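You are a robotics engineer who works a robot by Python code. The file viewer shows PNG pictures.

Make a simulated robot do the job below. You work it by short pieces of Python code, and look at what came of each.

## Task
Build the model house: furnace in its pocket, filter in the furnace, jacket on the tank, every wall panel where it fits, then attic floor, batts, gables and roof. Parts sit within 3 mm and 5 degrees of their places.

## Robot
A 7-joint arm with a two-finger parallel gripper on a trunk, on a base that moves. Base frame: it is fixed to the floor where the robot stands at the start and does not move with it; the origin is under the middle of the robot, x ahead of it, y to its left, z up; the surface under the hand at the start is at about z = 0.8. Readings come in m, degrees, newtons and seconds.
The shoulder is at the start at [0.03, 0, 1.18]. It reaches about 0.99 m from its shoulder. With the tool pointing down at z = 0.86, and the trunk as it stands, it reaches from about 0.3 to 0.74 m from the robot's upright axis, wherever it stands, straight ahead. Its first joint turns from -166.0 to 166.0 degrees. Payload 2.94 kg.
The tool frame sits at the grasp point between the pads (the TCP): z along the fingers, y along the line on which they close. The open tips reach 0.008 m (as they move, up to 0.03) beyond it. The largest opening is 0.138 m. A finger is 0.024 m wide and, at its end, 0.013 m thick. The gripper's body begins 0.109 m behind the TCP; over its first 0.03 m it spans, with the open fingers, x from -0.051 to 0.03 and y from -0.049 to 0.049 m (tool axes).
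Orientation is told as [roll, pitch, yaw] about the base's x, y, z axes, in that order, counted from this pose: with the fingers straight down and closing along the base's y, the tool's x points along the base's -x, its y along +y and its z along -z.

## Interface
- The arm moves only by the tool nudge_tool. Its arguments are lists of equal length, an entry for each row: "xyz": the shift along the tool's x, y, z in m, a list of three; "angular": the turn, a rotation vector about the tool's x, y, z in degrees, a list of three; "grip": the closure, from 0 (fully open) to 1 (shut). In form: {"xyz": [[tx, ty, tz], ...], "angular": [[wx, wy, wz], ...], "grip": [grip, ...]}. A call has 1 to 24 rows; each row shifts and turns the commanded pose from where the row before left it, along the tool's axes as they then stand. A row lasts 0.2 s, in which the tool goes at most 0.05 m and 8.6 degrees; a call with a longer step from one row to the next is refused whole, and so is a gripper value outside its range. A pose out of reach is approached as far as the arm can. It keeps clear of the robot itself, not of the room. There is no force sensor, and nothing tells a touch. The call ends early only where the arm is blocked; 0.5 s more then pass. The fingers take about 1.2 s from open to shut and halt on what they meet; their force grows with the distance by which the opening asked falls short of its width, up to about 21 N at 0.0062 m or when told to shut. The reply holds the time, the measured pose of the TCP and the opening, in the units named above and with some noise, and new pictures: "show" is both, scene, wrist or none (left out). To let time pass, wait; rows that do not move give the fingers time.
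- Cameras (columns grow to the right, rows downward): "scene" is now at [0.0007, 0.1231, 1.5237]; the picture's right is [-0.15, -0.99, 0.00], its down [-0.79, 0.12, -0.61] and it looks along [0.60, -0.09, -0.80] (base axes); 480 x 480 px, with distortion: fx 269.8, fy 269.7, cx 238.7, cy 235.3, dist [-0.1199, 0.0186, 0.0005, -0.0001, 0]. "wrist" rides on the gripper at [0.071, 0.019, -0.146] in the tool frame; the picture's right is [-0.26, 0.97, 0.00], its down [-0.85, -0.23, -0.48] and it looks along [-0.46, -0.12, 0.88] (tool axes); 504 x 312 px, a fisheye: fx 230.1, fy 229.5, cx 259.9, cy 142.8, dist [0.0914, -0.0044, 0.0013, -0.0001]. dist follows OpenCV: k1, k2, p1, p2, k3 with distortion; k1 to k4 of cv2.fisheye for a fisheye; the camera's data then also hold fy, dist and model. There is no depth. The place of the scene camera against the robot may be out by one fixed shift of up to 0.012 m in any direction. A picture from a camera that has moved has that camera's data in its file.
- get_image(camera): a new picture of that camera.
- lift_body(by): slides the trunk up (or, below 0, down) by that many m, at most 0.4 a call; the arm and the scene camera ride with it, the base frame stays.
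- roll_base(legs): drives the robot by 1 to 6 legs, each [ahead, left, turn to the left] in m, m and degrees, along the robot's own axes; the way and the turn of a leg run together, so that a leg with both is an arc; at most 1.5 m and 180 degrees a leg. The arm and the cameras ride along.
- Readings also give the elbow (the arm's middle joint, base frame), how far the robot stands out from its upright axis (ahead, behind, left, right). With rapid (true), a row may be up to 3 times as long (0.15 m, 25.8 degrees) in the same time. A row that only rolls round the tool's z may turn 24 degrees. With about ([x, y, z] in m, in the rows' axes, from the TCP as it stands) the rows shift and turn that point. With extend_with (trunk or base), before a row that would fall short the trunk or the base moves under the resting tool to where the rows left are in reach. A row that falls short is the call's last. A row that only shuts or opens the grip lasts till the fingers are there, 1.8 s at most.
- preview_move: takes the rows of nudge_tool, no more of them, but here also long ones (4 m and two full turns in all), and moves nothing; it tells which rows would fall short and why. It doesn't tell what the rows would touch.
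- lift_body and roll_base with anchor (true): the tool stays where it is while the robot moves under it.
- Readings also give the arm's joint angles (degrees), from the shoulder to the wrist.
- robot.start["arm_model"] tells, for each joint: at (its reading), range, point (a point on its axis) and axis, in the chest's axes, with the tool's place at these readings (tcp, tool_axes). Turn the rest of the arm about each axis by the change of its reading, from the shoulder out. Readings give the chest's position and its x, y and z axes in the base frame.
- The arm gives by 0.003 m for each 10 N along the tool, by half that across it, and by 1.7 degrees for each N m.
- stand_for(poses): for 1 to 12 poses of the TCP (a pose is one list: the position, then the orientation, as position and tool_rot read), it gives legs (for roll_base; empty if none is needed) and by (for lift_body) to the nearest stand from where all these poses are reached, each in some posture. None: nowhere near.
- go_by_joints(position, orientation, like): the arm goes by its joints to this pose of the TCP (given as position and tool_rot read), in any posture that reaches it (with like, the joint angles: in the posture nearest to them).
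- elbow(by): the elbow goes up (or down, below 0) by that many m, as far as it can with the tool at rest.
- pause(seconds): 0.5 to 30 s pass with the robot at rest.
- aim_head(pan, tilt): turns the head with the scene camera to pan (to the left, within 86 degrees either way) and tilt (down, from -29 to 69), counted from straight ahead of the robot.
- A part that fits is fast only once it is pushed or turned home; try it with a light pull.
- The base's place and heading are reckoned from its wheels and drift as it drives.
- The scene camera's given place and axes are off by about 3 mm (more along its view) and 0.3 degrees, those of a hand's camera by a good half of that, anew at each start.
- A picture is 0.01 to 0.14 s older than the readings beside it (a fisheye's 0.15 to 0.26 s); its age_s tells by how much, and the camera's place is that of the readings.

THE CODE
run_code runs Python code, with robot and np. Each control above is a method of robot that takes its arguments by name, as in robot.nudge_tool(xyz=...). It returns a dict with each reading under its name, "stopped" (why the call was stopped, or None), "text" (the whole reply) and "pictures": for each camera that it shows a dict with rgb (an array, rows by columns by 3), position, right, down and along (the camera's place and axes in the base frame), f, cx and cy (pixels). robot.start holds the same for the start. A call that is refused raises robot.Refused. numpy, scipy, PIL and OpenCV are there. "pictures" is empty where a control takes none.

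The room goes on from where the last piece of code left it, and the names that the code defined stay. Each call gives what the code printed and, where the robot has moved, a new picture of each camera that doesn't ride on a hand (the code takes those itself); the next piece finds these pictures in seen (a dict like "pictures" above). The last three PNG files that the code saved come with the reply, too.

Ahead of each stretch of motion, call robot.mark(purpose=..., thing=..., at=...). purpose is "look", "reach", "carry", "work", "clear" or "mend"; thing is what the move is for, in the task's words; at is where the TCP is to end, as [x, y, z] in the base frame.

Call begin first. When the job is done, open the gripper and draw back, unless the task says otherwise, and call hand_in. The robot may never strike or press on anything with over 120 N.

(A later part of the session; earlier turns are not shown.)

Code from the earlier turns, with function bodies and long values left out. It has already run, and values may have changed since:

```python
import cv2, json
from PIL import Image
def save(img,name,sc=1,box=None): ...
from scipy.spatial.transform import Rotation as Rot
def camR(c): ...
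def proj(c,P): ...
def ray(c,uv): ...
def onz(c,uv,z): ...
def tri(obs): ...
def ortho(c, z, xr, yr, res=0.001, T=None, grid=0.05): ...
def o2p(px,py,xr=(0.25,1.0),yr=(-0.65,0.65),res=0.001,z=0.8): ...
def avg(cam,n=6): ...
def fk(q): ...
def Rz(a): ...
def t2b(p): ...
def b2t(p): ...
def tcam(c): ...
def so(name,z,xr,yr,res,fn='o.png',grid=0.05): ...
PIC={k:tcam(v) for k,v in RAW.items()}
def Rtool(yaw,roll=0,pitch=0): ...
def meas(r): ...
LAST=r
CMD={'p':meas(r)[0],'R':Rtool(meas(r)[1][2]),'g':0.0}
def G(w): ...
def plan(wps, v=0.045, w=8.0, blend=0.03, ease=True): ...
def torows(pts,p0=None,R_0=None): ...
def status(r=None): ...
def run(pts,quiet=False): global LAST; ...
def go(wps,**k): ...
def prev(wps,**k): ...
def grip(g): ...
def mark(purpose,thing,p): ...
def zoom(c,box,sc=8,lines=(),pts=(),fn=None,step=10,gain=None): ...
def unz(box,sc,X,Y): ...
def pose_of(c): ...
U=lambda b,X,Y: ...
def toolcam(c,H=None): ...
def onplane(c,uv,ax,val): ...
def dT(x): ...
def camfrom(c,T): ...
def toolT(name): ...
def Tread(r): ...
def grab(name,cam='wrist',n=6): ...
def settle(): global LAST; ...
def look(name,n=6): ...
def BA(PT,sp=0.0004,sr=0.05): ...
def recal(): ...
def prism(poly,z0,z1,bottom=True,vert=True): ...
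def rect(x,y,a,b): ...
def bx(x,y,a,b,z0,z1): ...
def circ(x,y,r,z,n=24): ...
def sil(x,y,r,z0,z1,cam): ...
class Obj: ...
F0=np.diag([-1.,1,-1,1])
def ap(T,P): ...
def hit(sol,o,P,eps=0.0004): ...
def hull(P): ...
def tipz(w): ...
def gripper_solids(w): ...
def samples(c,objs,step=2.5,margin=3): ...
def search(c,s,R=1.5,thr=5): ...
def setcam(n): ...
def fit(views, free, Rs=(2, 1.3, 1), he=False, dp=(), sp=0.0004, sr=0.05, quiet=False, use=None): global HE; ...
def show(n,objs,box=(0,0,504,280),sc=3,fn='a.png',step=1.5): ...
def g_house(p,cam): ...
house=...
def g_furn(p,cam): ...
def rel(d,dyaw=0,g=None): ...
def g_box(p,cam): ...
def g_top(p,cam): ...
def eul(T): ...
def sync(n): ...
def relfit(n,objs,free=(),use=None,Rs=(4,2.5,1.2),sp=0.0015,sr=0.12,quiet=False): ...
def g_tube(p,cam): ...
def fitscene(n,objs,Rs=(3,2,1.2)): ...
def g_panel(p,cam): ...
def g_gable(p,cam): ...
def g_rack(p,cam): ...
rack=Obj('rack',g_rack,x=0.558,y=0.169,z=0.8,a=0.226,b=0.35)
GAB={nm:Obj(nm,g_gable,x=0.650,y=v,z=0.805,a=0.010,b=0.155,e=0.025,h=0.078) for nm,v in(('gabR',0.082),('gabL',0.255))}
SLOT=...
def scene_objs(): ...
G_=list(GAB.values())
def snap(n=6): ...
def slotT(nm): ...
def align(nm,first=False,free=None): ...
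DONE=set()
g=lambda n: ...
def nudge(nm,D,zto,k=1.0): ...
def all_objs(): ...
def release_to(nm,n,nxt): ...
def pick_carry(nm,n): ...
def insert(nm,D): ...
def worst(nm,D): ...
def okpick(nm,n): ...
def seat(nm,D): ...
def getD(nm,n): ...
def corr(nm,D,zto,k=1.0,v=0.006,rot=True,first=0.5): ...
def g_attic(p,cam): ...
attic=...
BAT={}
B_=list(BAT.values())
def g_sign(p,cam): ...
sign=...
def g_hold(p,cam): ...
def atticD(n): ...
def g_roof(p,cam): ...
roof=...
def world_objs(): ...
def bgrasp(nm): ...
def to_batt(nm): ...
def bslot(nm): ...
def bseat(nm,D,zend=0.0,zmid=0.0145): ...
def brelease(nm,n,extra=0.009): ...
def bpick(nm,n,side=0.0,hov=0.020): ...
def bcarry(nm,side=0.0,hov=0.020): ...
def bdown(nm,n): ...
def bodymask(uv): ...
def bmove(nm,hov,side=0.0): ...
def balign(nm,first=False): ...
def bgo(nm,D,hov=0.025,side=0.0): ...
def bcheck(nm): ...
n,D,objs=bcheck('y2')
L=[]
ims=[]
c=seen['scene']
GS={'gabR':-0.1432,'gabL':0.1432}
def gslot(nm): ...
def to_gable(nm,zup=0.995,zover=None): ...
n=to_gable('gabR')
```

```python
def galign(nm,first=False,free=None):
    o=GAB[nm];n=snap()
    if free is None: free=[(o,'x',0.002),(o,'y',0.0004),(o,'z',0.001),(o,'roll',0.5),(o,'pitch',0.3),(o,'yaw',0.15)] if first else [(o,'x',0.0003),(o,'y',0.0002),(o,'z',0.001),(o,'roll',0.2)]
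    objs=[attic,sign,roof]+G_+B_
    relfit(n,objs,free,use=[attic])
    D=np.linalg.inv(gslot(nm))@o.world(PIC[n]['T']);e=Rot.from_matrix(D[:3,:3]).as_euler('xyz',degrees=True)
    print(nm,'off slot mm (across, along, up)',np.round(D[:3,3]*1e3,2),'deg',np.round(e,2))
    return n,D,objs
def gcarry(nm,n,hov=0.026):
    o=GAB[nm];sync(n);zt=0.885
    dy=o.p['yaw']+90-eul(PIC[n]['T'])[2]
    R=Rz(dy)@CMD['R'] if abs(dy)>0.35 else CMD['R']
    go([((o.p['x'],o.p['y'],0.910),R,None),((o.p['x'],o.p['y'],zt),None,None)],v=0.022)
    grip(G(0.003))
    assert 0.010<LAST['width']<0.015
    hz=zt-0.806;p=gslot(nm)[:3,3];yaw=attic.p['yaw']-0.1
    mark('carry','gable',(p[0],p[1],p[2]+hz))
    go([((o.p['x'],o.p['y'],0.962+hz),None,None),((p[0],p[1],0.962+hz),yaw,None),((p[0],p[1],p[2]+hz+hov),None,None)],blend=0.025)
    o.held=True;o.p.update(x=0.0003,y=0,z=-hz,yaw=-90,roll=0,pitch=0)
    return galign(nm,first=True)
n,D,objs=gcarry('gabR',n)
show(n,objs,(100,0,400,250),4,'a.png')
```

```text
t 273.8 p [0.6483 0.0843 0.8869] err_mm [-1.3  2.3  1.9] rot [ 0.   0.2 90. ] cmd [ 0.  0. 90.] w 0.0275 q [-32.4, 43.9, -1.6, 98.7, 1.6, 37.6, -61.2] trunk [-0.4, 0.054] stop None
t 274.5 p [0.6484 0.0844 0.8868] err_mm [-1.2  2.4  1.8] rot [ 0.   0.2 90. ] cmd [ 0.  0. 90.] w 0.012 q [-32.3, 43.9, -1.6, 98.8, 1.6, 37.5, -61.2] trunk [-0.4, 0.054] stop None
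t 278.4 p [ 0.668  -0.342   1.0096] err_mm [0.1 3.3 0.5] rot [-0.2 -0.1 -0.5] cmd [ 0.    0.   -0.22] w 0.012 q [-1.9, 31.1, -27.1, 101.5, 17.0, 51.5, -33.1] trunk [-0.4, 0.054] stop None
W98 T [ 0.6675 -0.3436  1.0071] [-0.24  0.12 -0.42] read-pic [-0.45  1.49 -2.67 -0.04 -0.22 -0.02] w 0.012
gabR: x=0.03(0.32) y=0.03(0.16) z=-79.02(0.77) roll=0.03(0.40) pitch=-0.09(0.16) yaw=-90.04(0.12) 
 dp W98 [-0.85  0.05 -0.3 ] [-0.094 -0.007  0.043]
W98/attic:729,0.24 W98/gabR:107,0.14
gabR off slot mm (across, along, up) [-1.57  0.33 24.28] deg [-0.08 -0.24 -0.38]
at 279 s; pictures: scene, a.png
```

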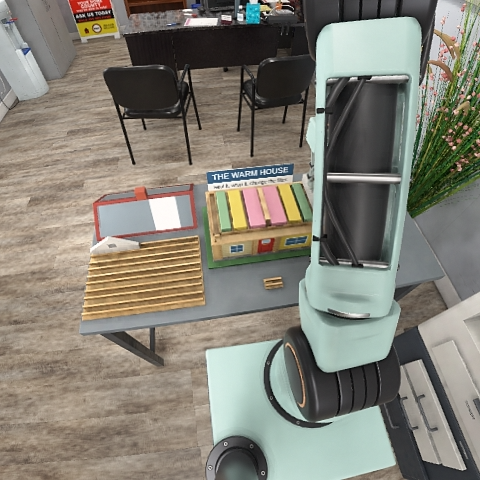

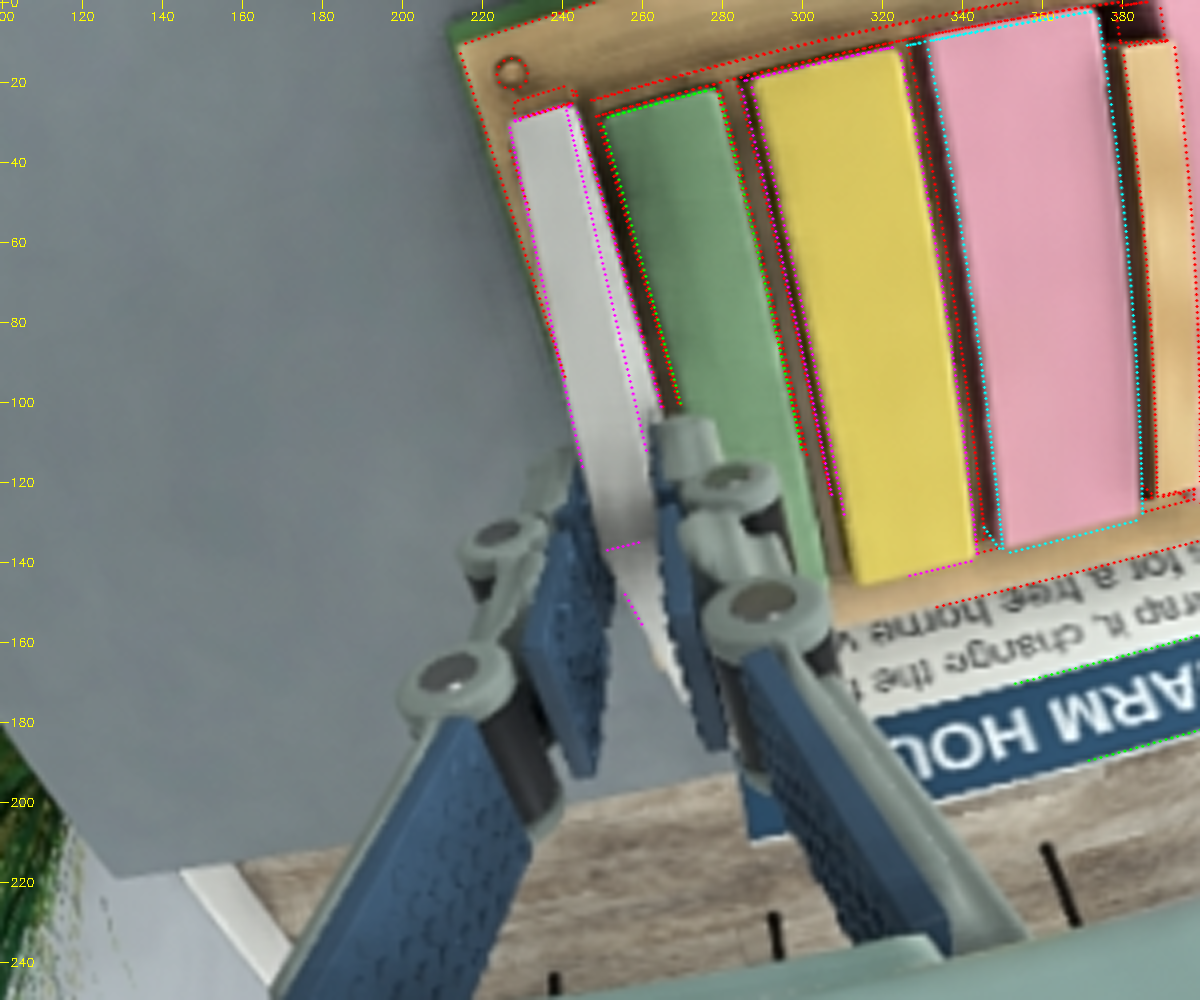

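```python
def gseat(nm,D,zmid=0.0148):
    o=GAB[nm];S=gslot(nm);Rs_=S[:3,:3];est=[Rs_@D[:3,3]-CMD['p']]
    e=Rot.from_matrix(D[:3,:3]).as_euler('xyz',degrees=True);dy=-e[2]*0.7 if abs(e[2])>0.3 else 0
    d=Rs_@np.array([-D[0,3],-D[1,3],0]);dz=zmid-D[2,3]
    go([rel(d+[0,0,dz*0.4],dy),rel(d+[0,0,dz],dy)],v=0.004,blend=0)
    n,D,objs=galign(nm);est.append(Rs_@D[:3,3]-CMD['p'])
    if np.abs(est[1]-est[0])[:2].max()>0.002: print('inconsistent');return False,n,D,objs
    m=0.4*est[0]+0.6*est[1]+CMD['p'];d=np.array([-m[0],-m[1],0]);dz=0.0-m[2]
    go([rel(d+[0,0,-0.0005]),rel(d+[0,0,dz])],v=0.003,blend=0,ease=False)
    n,D,objs=galign(nm,free=[(o,'x',0.0005),(o,'y',0.0002),(o,'z',0.003),(o,'roll',0.7)]);e=Rot.from_matrix(D[:3,:3]).as_euler('xyz',degrees=True)
    return abs(D[2,3])<0.002 and abs(e[0])<1.0,n,D,objs
ok,n,D,objs=gseat('gabR',D);print(ok)
show(n,objs,(100,0,400,250),4,'a.png')
```

```text
t 280.1 p [ 0.6686 -0.3441  1.0015] err_mm [1.  2.8 1.8] rot [0.2 0.  0.1] cmd [0.   0.   0.04] w 0.012 q [-0.8, 31.8, -26.3, 101.7, 17.8, 50.6, -34.6] trunk [-0.4, 0.054] stop None
W99 T [ 0.6673 -0.3452  0.9986] [ 0.29 -0.04  0.06] read-pic [-1.31  1.11 -3.13  0.09  0.04 -0.04] w 0.012
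gabR: x=0.01(0.20) y=0.05(0.10) z=-78.88(0.67) roll=0.03(0.18) 
 dp W99 [-0.35 -0.37 -0.35] [-0.018 -0.036  0.006]
W99/attic:711,0.27 W99/gabR:115,0.12
gabR off slot mm (across, along, up) [-0.21 -0.13 15.89] deg [0.1  0.22 0.15]
t 282.0 p [ 0.6679 -0.3447  0.9855] err_mm [0.2 2.3 1.3] rot [0.2 0.  0.1] cmd [0.   0.   0.04] w 0.012 q [-1.5, 33.6, -27.3, 102.2, 19.9, 49.1, -36.2] trunk [-0.4, 0.054] stop None
W100 T [ 0.6676 -0.3447  0.9833] [0.27 0.09 0.11] read-pic [-0.14 -0.01 -2.51  0.07 -0.09  0.01] w 0.012
gabR: x=-0.07(0.29) y=-0.01(0.11) z=-79.14(1.08) roll=-0.09(0.47) 
 dp W100 [-0.38 -0.65 -0.33] [-0.044 -0.11   0.075]
W100/attic:727,0.30 W100/gabR:115,0.13
gabR off slot mm (across, along, up) [-0.33  0.06  0.35] deg [-0.07  0.23  0.12]
True
at 283 s; pictures: scene, a.png
```

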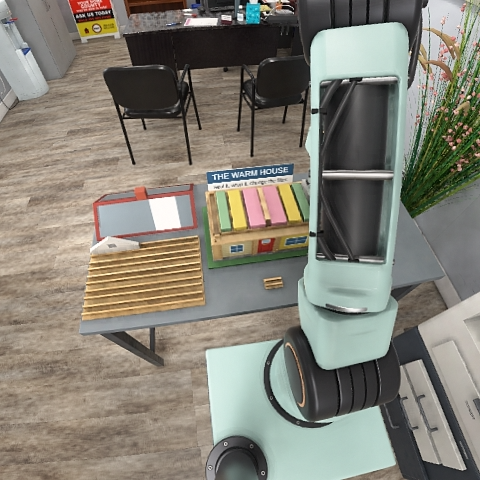

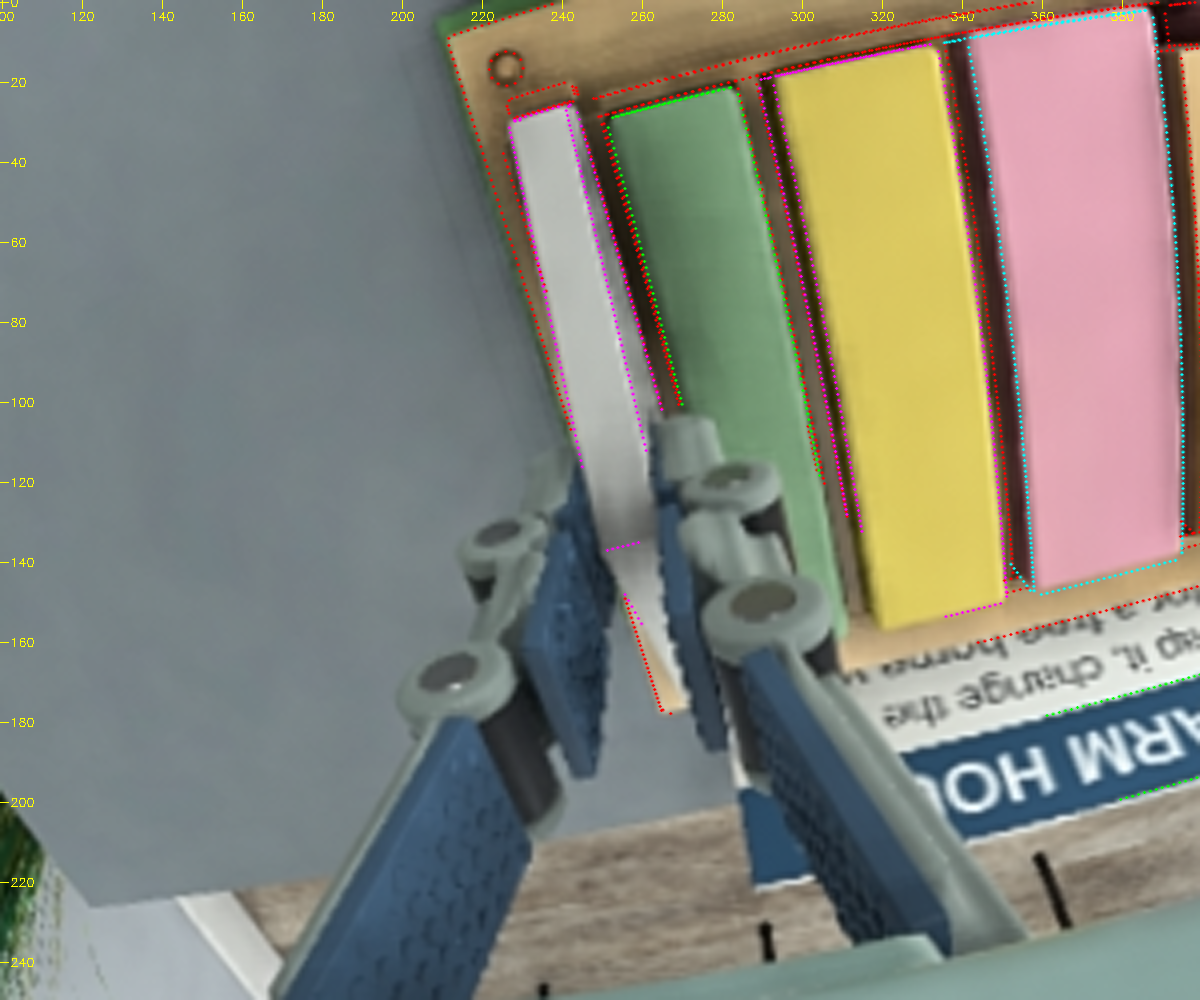

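```python
def grelease(nm,n):
    o=GAB[nm];W=o.world(PIC[n]['T']);o.held=False;o.setT(W);o.p.update(z=attic.p['z']+0.0056,roll=0,pitch=0);DONE.add(nm);sync(n)
    mark('clear','gable',CMD['p']+[0,0,0.06]);grip(G(0.028))
grelease('gabR',n)
n=to_gable('gabL',zup=1.05,zover=0.99)
show(n,world_objs(),(0,0,504,312),2.5,'a.png')
```

```text
t 283.1 p [ 0.6678 -0.3448  0.9859] err_mm [-0.2  0.6  2.3] rot [0.2 0.  0.1] cmd [0.   0.   0.04] w 0.0282 q [-1.5, 33.6, -27.3, 102.2, 19.9, 49.1, -36.2] trunk [-0.4, 0.054] stop None
t 287.2 p [0.6482 0.2522 0.9295] err_mm [-1.4 -1.6  1.5] rot [-0.  -0.1 89.9] cmd [ 0.  0. 90.] w 0.0283 q [-44.8, 52.6, 0.2, 71.9, -0.2, 55.5, -45.9] trunk [-0.4, 0.054] stop None
W101 T [0.6482 0.2533 0.9287] [ 3.000e-02 -8.000e-02  8.985e+01] read-pic [ 1.25 -0.03 -0.91  0.03 -0.12 -0.05] w 0.0279
gabL: x=649.65(0.15) y=253.86(0.28) yaw=-0.03(0.14) 
 dp W101 [ 2.08 -0.25  0.6 ] [ 0.14   0.122 -0.144]
W101/rack:130,0.19 W101/roof:465,0.18 W101/gabL:149,0.23
hand [0.6485 0.2513 0.9281] [-1.100e-01  4.000e-02  8.999e+01]
at 288 s; pictures: scene, a.png
```

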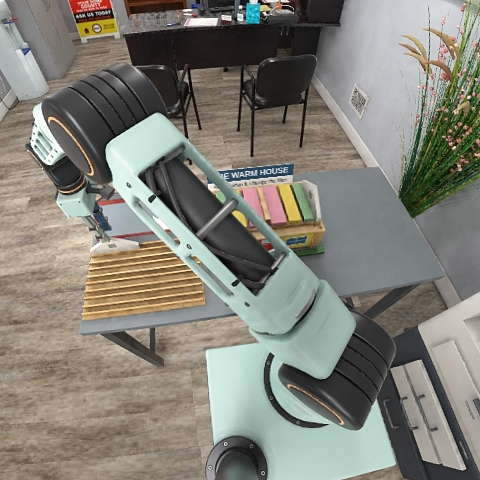

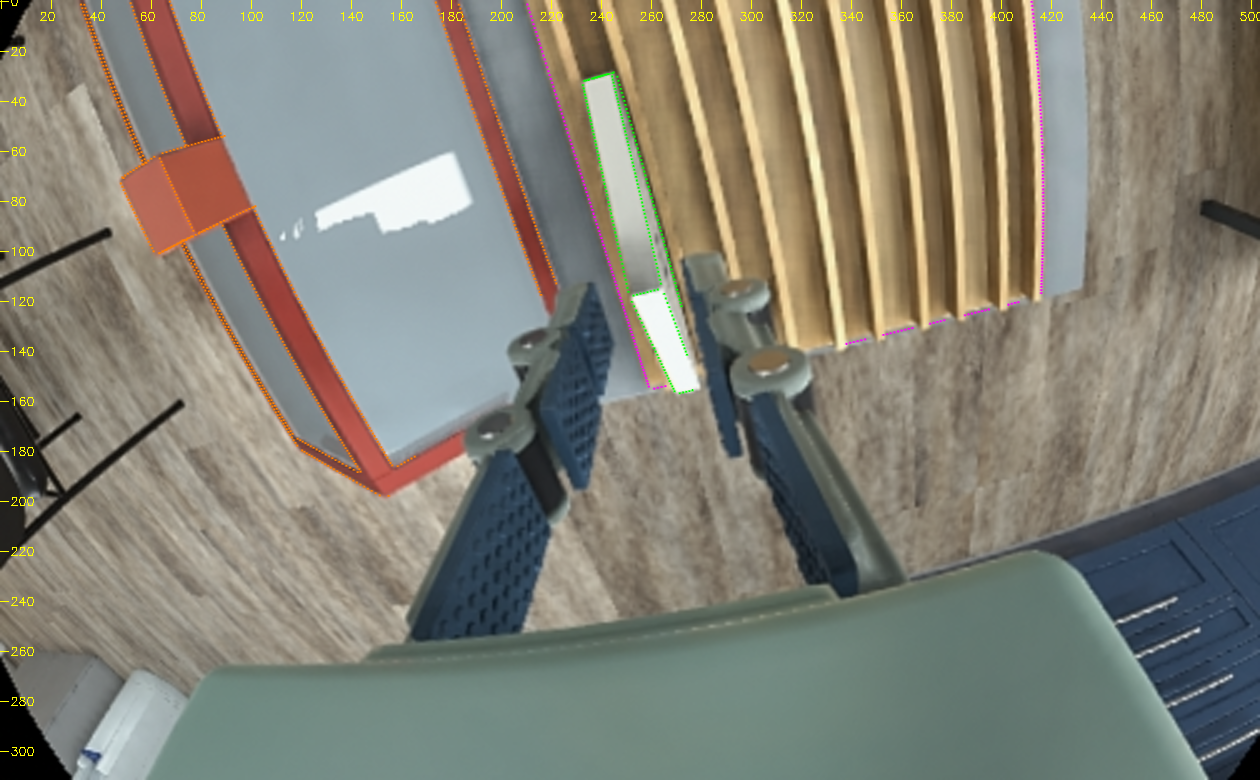

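```python
n,D,objs=gcarry('gabL',n)
show(n,objs,(0,0,504,312),2.5,'a.png')
```

```text
t 288.8 p [0.6495 0.256  0.8875] err_mm [-0.2  2.1  2.5] rot [ 0.  -0.2 89.9] cmd [ 0.  0. 90.] w 0.0279 q [-44.7, 57.1, 0.5, 71.0, -0.4, 51.9, -45.7] trunk [-0.4, 0.054] stop None
t 290.0 p [0.6495 0.2561 0.8874] err_mm [-0.1  2.2  2.4] rot [ 0.  -0.2 89.9] cmd [ 0.  0. 90.] w 0.0121 q [-44.7, 57.1, 0.5, 71.0, -0.4, 51.9, -45.7] trunk [-0.4, 0.054] stop None
t 294.0 p [ 0.6694 -0.0551  1.0094] err_mm [0.8 3.8 0.3] rot [-0.1  0.1 -0.1] cmd [ 0.    0.   -0.22] w 0.0121 q [-33.3, 28.4, -22.8, 104.2, 13.7, 50.2, 3.2] trunk [-0.4, 0.054] stop None
W102 T [ 0.669  -0.0546  1.0093] [-0.18  0.16 -0.14] read-pic [-0.33 -0.44 -0.13 -0.08 -0.06 -0.04] w 0.0121
gabL: x=0.24(0.32) y=0.41(0.17) z=-79.01(0.84) roll=0.02(0.43) pitch=0.30(0.17) yaw=-90.05(0.12) 
 dp W102 [-1.06 -1.41 -0.16] [ 0.038 -0.023  0.015]
W102/attic:776,0.22 W102/gabL:98,0.17
gabL off slot mm (across, along, up) [-2.96  1.61 26.28] deg [-0.11  0.08 -0.08]
at 295 s; pictures: scene, a.png
```

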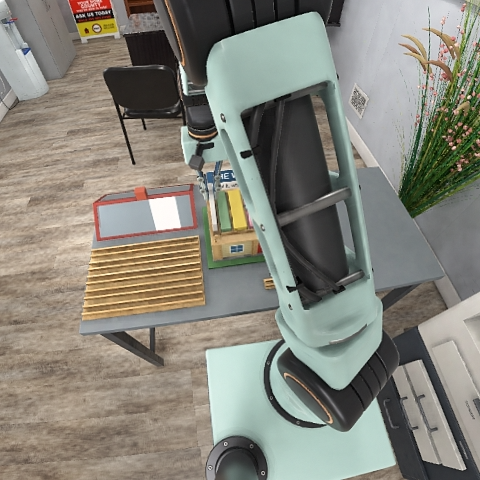

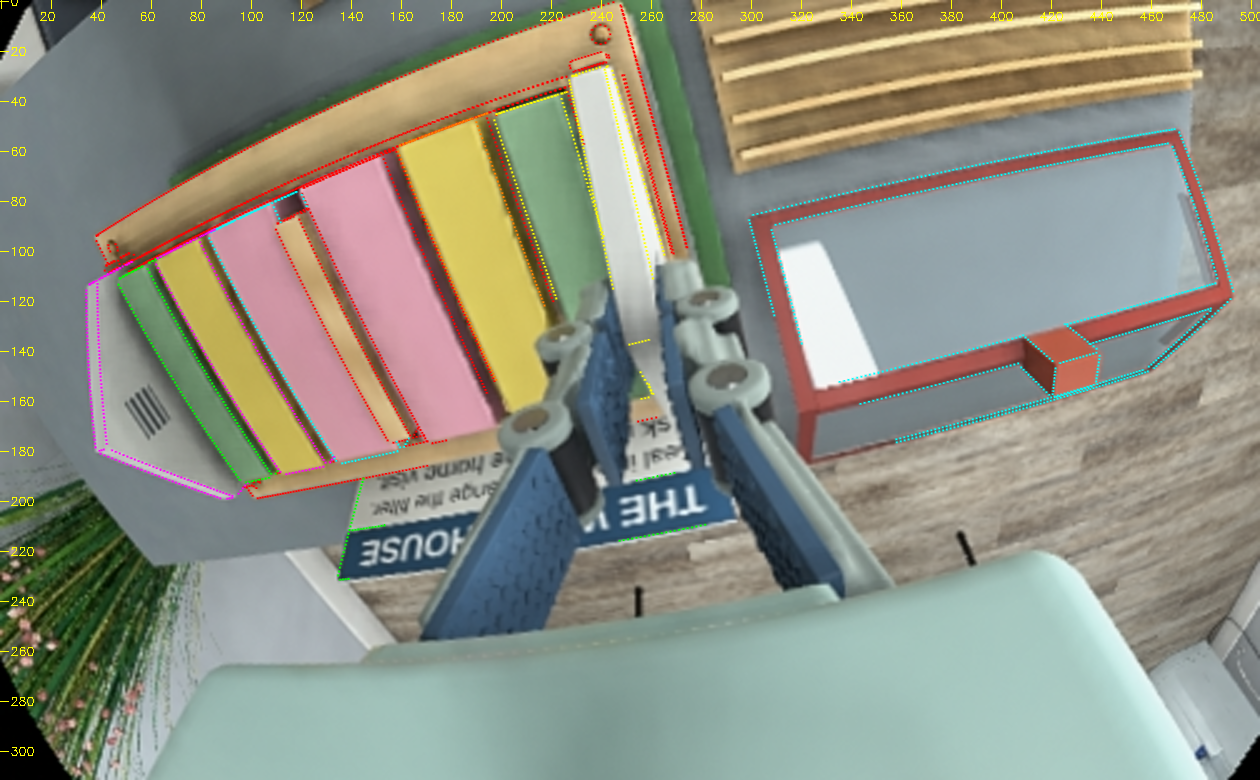

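```python
box=(215,10,285,150)
Image.fromarray(np.hstack([zoom(PIC[k],box,7,step=10) for k in ('W98','W102')]+[show(n,objs,box,7,None,step=3)])).save('a.png')
```

```text
at 295 s; pictures: a.png
```

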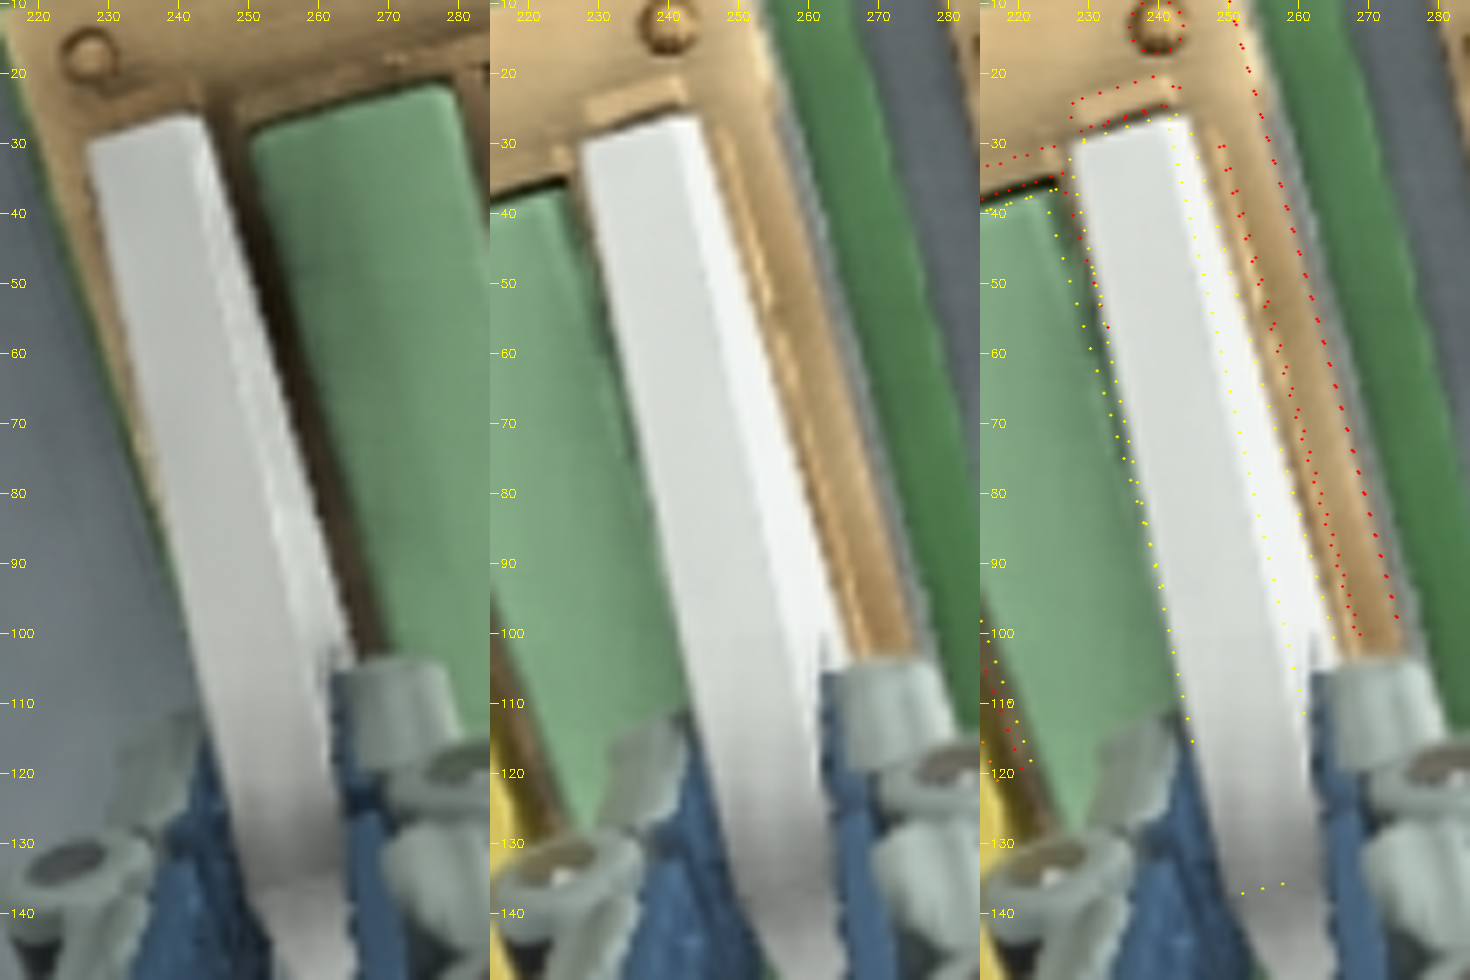

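```python
ok,n,D,objs=gseat('gabL',D);print(ok)
show(n,objs,(0,0,504,312),2.5,'a.png')
```

```text
t 295.7 p [ 0.6653 -0.0585  0.9966] err_mm [-1.6  3.3 -1.1] rot [-0.1  0.1 -0.1] cmd [ 0.    0.   -0.22] w 0.0121 q [-32.7, 29.2, -22.4, 105.4, 14.2, 48.3, 2.5] trunk [-0.4, 0.054] stop None
W103 T [ 0.6662 -0.0587  0.9984] [-0.18  0.26 -0.07] read-pic [ 0.97  0.2   1.74 -0.08 -0.16  0.03] w 0.0121
gabL: x=0.25(0.20) y=0.40(0.11) z=-78.88(0.74) roll=0.01(0.19) 
 dp W103 [-1.3  -0.51  1.77] [ 0.067 -0.095  0.028]
W103/attic:766,0.23 W103/gabL:100,0.15
gabL off slot mm (across, along, up) [ 0.29 -0.99 13.64] deg [-0.16  0.05 -0.02]
t 297.5 p [ 0.6673 -0.0584  0.9833] err_mm [-0.2  3.3 -0.3] rot [-0.1  0.1 -0.1] cmd [ 0.    0.   -0.22] w 0.0121 q [-32.3, 30.7, -21.7, 105.8, 14.9, 46.4, 2.0] trunk [-0.4, 0.054] stop None
W104 T [ 0.6684 -0.0588  0.9836] [-0.11  0.18 -0.13] read-pic [ 1.21  0.29  0.32 -0.01 -0.08 -0.03] w 0.0121
gabL: x=0.30(0.30) y=0.39(0.15) z=-78.65(1.14) roll=-0.05(0.53) 
 dp W104 [0.13 0.38 0.92] [ 0.081 -0.058 -0.018]
W104/attic:837,0.22 W104/gabL:74,0.15
gabL off slot mm (across, along, up) [-0.6  -0.06 -0.1 ] deg [-0.17  0.11 -0.03]
True
at 298 s; pictures: scene, a.png
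```

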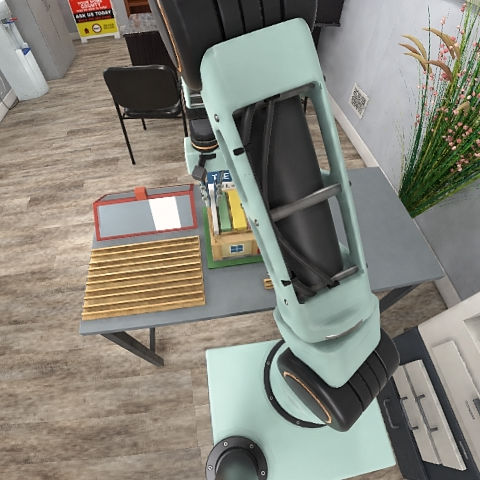

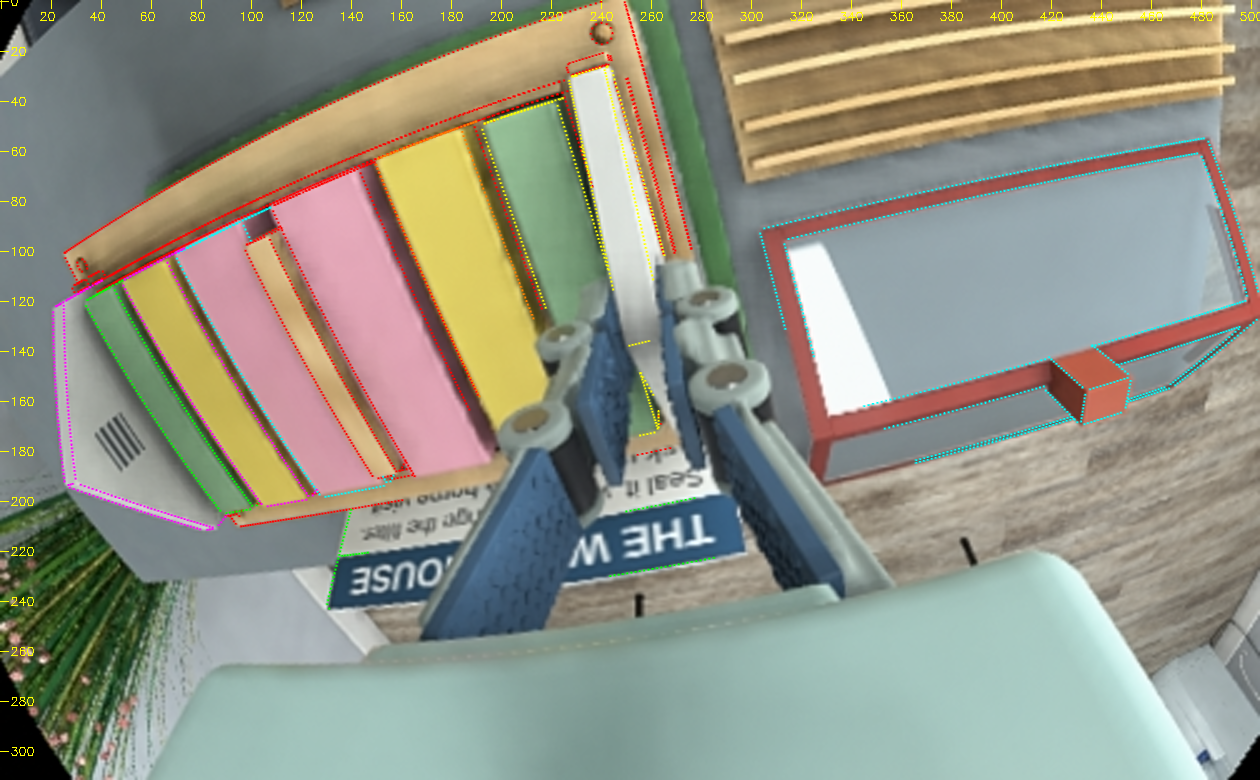

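```python
def enh(c,box,sc):
    im=zoom(c,box,sc,step=10).astype(float);m=np.median(im);return np.clip((im-m)*2.0+128,0,255).astype(np.uint8)
Image.fromarray(np.hstack([enh(PIC['W104'],(440,60,504,170),9),enh(PIC['W102'],(430,60,504,170),9)])).save('a.png')
Image.fromarray(np.hstack([enh(PIC['W101'],(110,140,230,205),7),enh(PIC['W97'],(180,195,280,260),7)])).save('b.png')
Image.fromarray(np.hstack([enh(PIC['W77'],(365,160,425,220),10),enh(PIC['W87'],(345,130,405,190),10)])).save('c.png')
```

```text
at 298 s; pictures: a.png, b.png, c.png
```

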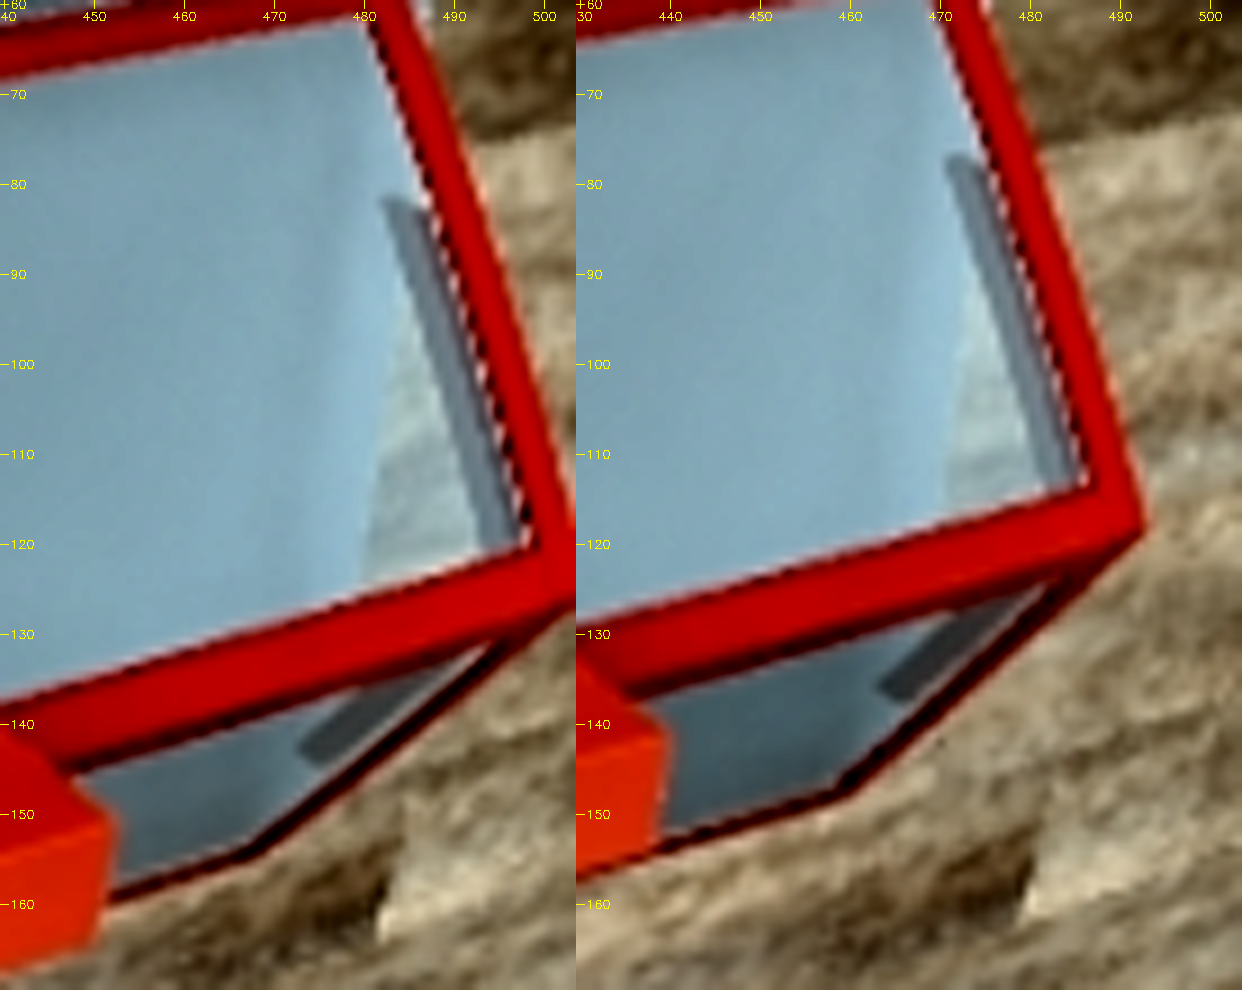

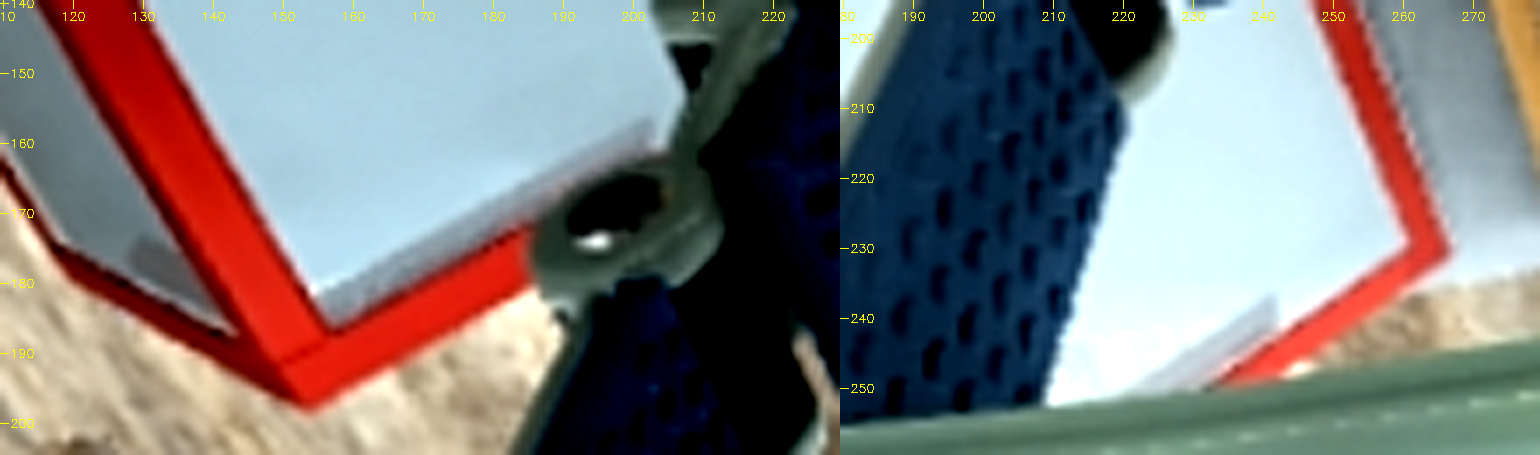

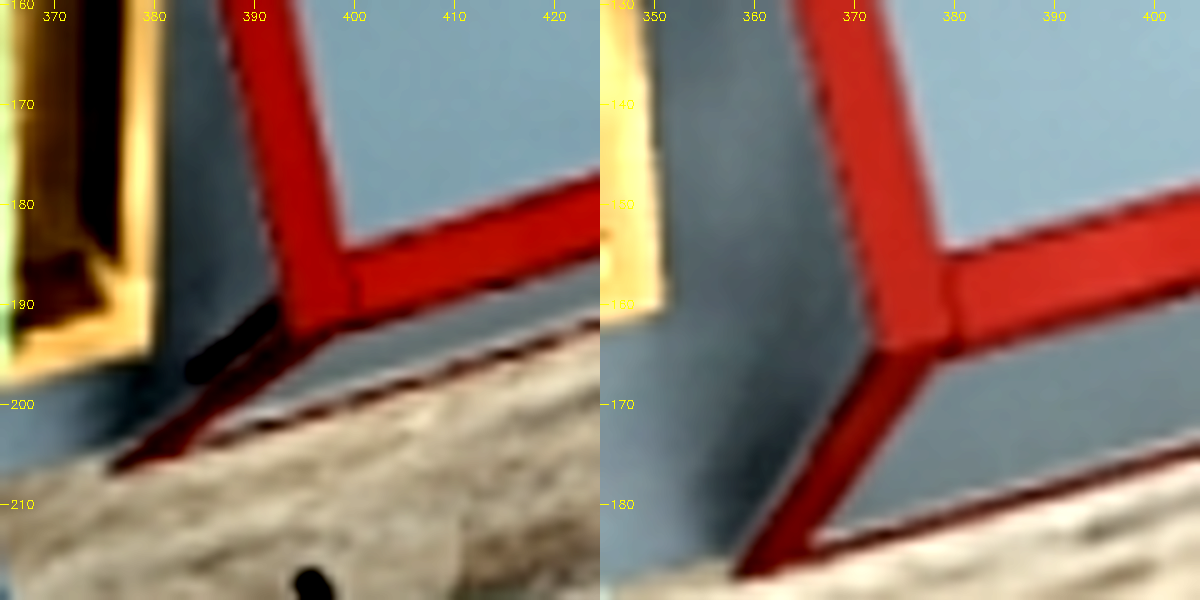

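```python
views={k:world_objs() for k in ('W97','W101')}
Ri=np.linalg.inv(roof.T())
for nm,obs in (('near bottom',[('W104',(482,81.5)),('W102',(470.8,77.2)),('W101',(202.5,156.5)),('W97',(241.5,236.5))]),
  ('near top',[('W104',(486.8,83)),('W102',(474.5,78)),('W101',(203,160.5)),('W97',(242,241.5))]),
  ('far bottom',[('W104',(472.3,142.5)),('W102',(463,136)),('W101',(129,173.5))]),
  ('far top',[('W104',(475,145)),('W102',(465.5,137.8)),('W101',(127.3,178))])):
    p,r=tri([(PIC[k],uv) for k,uv in obs]);print(nm,np.round(ap(Ri,p)*1e3,1),r)
for x in (0,0.06): print('top surface at',x,roof.p['zr']-(roof.p['zr']-roof.p['ze'])*x/(roof.p['a']/2))
print(np.degrees(np.arctan2(roof.p['zr']-roof.p['ze'],roof.p['a']/2)),np.degrees(np.arctan2(0.05,0.075)))
print(LAST['text'])
c=np.array([roof.p['x'],roof.p['y']])
for yaw in (0,90):
    prev([(CMD['p']+[0,0,0.06],None,None),((c[0],c[1],0.99),yaw,None),((c[0],c[1],0.905),None,None)])
    prev([(CMD['p']+[0,0,0.06],None,None),((c[0],c[1],0.99),yaw,None),((c[0],c[1],0.905),None,None),((c[0],c[1],1.12),None,None),((0.668,-0.202,1.12),None,None),((0.668,-0.202,1.02),None,None)])
```

```text
near bottom [-61.2 151.9  19.6] [array([-0. ,  0.1]), array([-0.3, -0.6]), array([-0.3,  0.2]), array([-0.1,  0.3])]
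near top [-62.4 152.8  29.3] [array([-0.3, -0.5]), array([ 0.2, -0.7]), array([-1.3,  0.5]), array([-0.2, -0.1])]
far bottom [ 61.5 150.   20.8] [array([0.1, 0.3]), array([ 0. , -0.1]), array([ 0.3, -0.2])]
far top [ 65.5 154.6  24.7] [array([0., 0.]), array([0.1, 0.2]), array([ 0.3, -0.3])]
top surface at 0 0.07453246693464562
top surface at 0.06 0.03373627144742719
34.213217757977624 33.69006752597979
time_s: 298.0
position: [0.6542, 0.1437, 0.9833]
tool_rot: [-0.1, 0.1, 17.3]
width: 0.0121
joint angles: [-32.3, 30.7, -21.7, 105.8, 14.9, 46.5, 2.0]
elbow: [0.3939, 0.0473, 1.4722]
trunk travel left (down, up): [-0.4, 0.054]
robot x, y, heading: [0.2147, -0.1147, 16.2]
stands out: [0.542, 0.283, 0.283, 0.283]
chest position: [0.2176, -0.1115, 1.1801]
chest axes: [[0.9593, 0.2823, 0.0], [-0.2823, 0.9593, 0.0], [0.0, 0.0, 1.0]]
head pan, tilt: [-8.1, 55.9]
11 rows
every row is in reach
26 rows
every row is in reach
16 rows
every row is in reach
32 rows
would fall short: row 15 (row 15: the arm is stretched; short by 0.016 m and 0.0 degrees; another posture of the arm reaches the last pose; with extend_with the robot looks for a place from which the rows are in reach)
at 298 s; pictures: scene
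```

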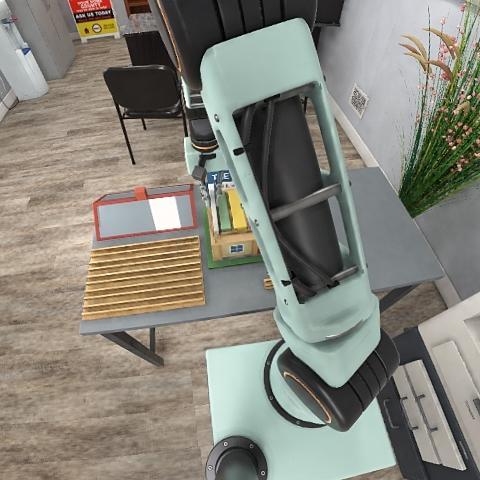

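```python
grelease('gabL',n)
c=np.array([roof.p['x'],roof.p['y']]);mark('reach','roof',(c[0],c[1],0.9085))
up=CMD['p'].copy();up[2]=1.048
go([(up,None,None),((c[0],c[1],1.0),roof.p['yaw'],G(0.046)),((c[0],c[1],0.952),None,None)],blend=0.03)
n=snap();objs=world_objs();use=[house,rack,attic,sign,roof]
fit({n:objs},[],dp=(n,),use=use,sp=0.002,sr=0.12,Rs=(4,2.5,1.5,1.2))
print('hand',np.round(PIC[n]['T'][:3,3],4),np.round(eul(PIC[n]['T']),2))
show(n,objs,(0,0,504,312),2.5,'a.png')
```

```text
t 298.6 p [ 0.6672 -0.0585  0.9833] err_mm [-1.1 -0.1  0.6] rot [-0.1  0.1 -0.1] cmd [ 0.    0.   -0.22] w 0.0277 q [-32.3, 30.7, -21.7, 105.8, 14.9, 46.5, 2.0] trunk [-0.4, 0.054] stop None
t 301.1 p [0.8055 0.1631 0.9546] err_mm [-0.3 -0.3  2.6] rot [-0.1  0.3 -0.1] cmd [0.   0.   0.04] w 0.0454 q [-35.9, 67.8, -17.5, 38.8, 16.8, 75.4, 23.8] trunk [-0.4, 0.054] stop None
W105 T [0.8064 0.1637 0.9545] [-0.07  0.32 -0.15] read-pic [ 0.83  0.95 -1.07  0.03 -0.12 -0.15] w 0.0454

 dp W105 [-0.27 -1.08  0.84] [-0.055 -0.278 -0.163]
W105/house:172,0.32 W105/attic:329,0.27 W105/sign:155,0.27 W105/rack:29,0.84 W105/roof:592,0.31
hand [0.8067 0.1626 0.9537] [-0.02  0.04  0.01]
at 302 s; pictures: scene, a.png
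```

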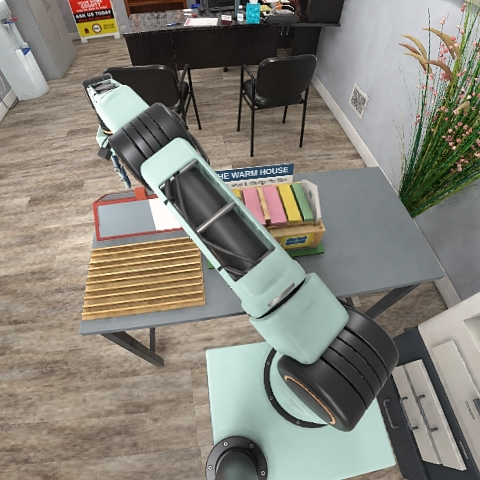

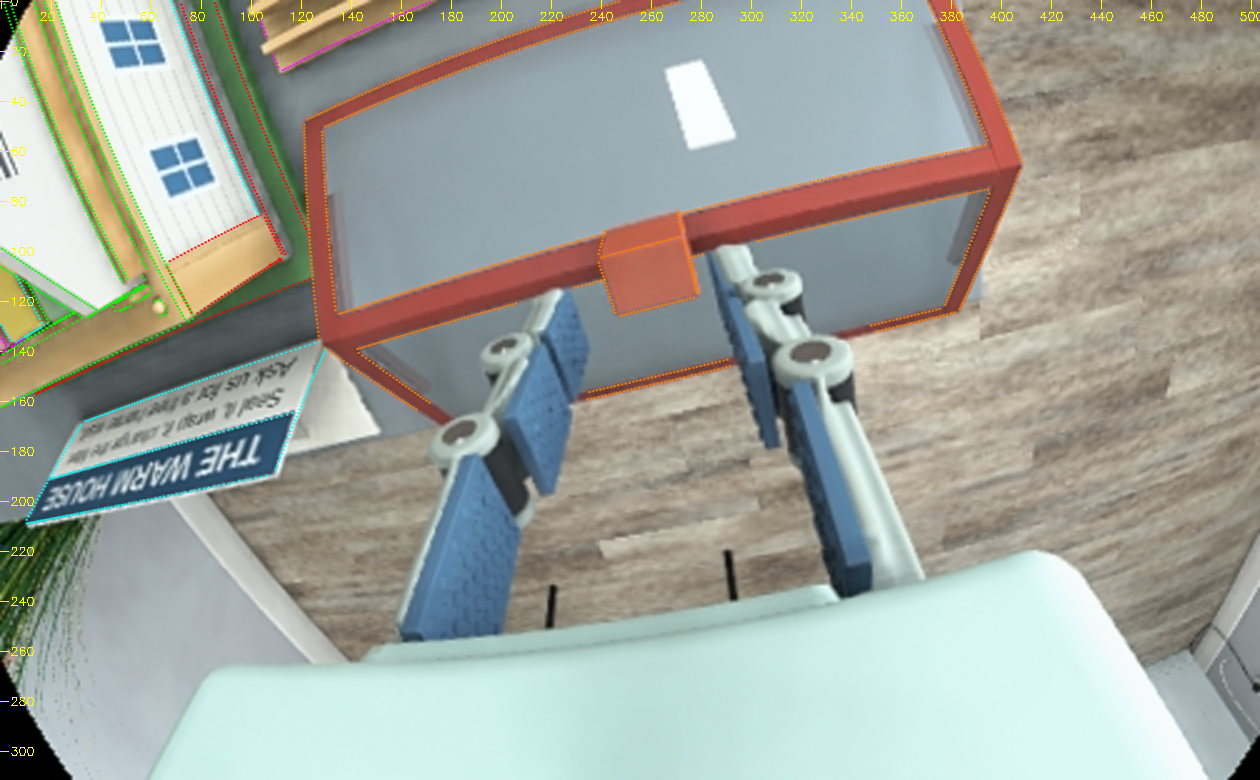

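```python
import copy
old=dict(roof.p)
names=['W97','W101','W104','W105']
views={'W97':[house,attic,sign,rack,roof],'W101':[rack,roof],'W104':[attic,sign,roof,GAB['gabR']]+B_,'W105':[house,attic,sign,roof,rack]+G_}
fit(views,[(roof,k,s) for k,s in (('x',0.002),('y',0.002),('yaw',0.3),('a',0.002),('b',0.002),('ze',0.002),('zr',0.002),('fw',0.001),('fr',0.001),('fe',0.001),('ca',0.001),('cb',0.001),('zc',0.001))],dp=tuple(names),use=[house,attic,rack,roof],sp=0.002,sr=0.15,Rs=(2,1.3))
print(old)
D=np.linalg.inv(PIC[n]['T']@F0)@roof.T();print('roof in hand mm',np.round(D[:3,3]*1e3,2),Rot.from_matrix(D[:3,:3]).as_euler('xyz',degrees=True))
show(n,world_objs(),(100,0,420,200),4,'a.png',step=3)
Ri=np.linalg.inv(roof.T())
Image.fromarray(np.hstack([enh(PIC[n],(115,60,185,170),8),enh(PIC[n],(355,0,425,110),8)])).save('b.png')
```

```text
roof: x=806.01(0.22) y=164.03(0.23) yaw=0.01(0.04) a=208.13(0.31) b=330.71(0.49) ze=3.22(0.32) zr=73.77(0.25) fw=12.36(0.14) fr=11.38(0.07) fe=9.73(0.12) ca=23.95(0.27) cb=30.97(0.22) zc=106.29(0.27) 
 dp W97 [ 0.64 -0.4   1.07] [ 0.152  0.1   -0.102]
 dp W101 [ 1.15 -0.2   0.7 ] [ 0.135  0.118 -0.07 ]
 dp W104 [0.34 0.38 1.18] [ 0.124 -0.045 -0.093]
 dp W105 [-0.37 -0.65  0.63] [-0.059 -0.209 -0.123]
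W97/house:129,0.22 W97/attic:66,0.62 W97/rack:200,0.10 W97/roof:427,0.18 W101/rack:134,0.16 W101/roof:466,0.19 W104/attic:841,0.22 W104/roof:476,0.14 W105/house:219,0.27 W105/attic:340,0.28 W105/roof:596,0.18 W105/rack:32,0.74
{'x': 0.8058267489399603, 'y': 0.16340092923320162, 'z': 0.8, 'yaw': 0.037359821685344956, 'roll': 0, 'pitch': 0, 'a': 0.20768147109964807, 'b': 0.3296701140290425, 'ze': 0.003927351150859388, 'zr': 0.07453246693464562, 'fw': 0.012061262409776853, 'fr': 0.011879628963129532, 'fe': 0.009751720405058381, 'ca': 0.023659439837373713, 'cb': 0.031039239459850015, 'zc': 0.10682669190993331}
roof in hand mm [  -0.47    1.04 -153.9 ] [ 0.01188695 -0.11102554  0.03589454]
at 302 s; pictures: a.png, b.png
```

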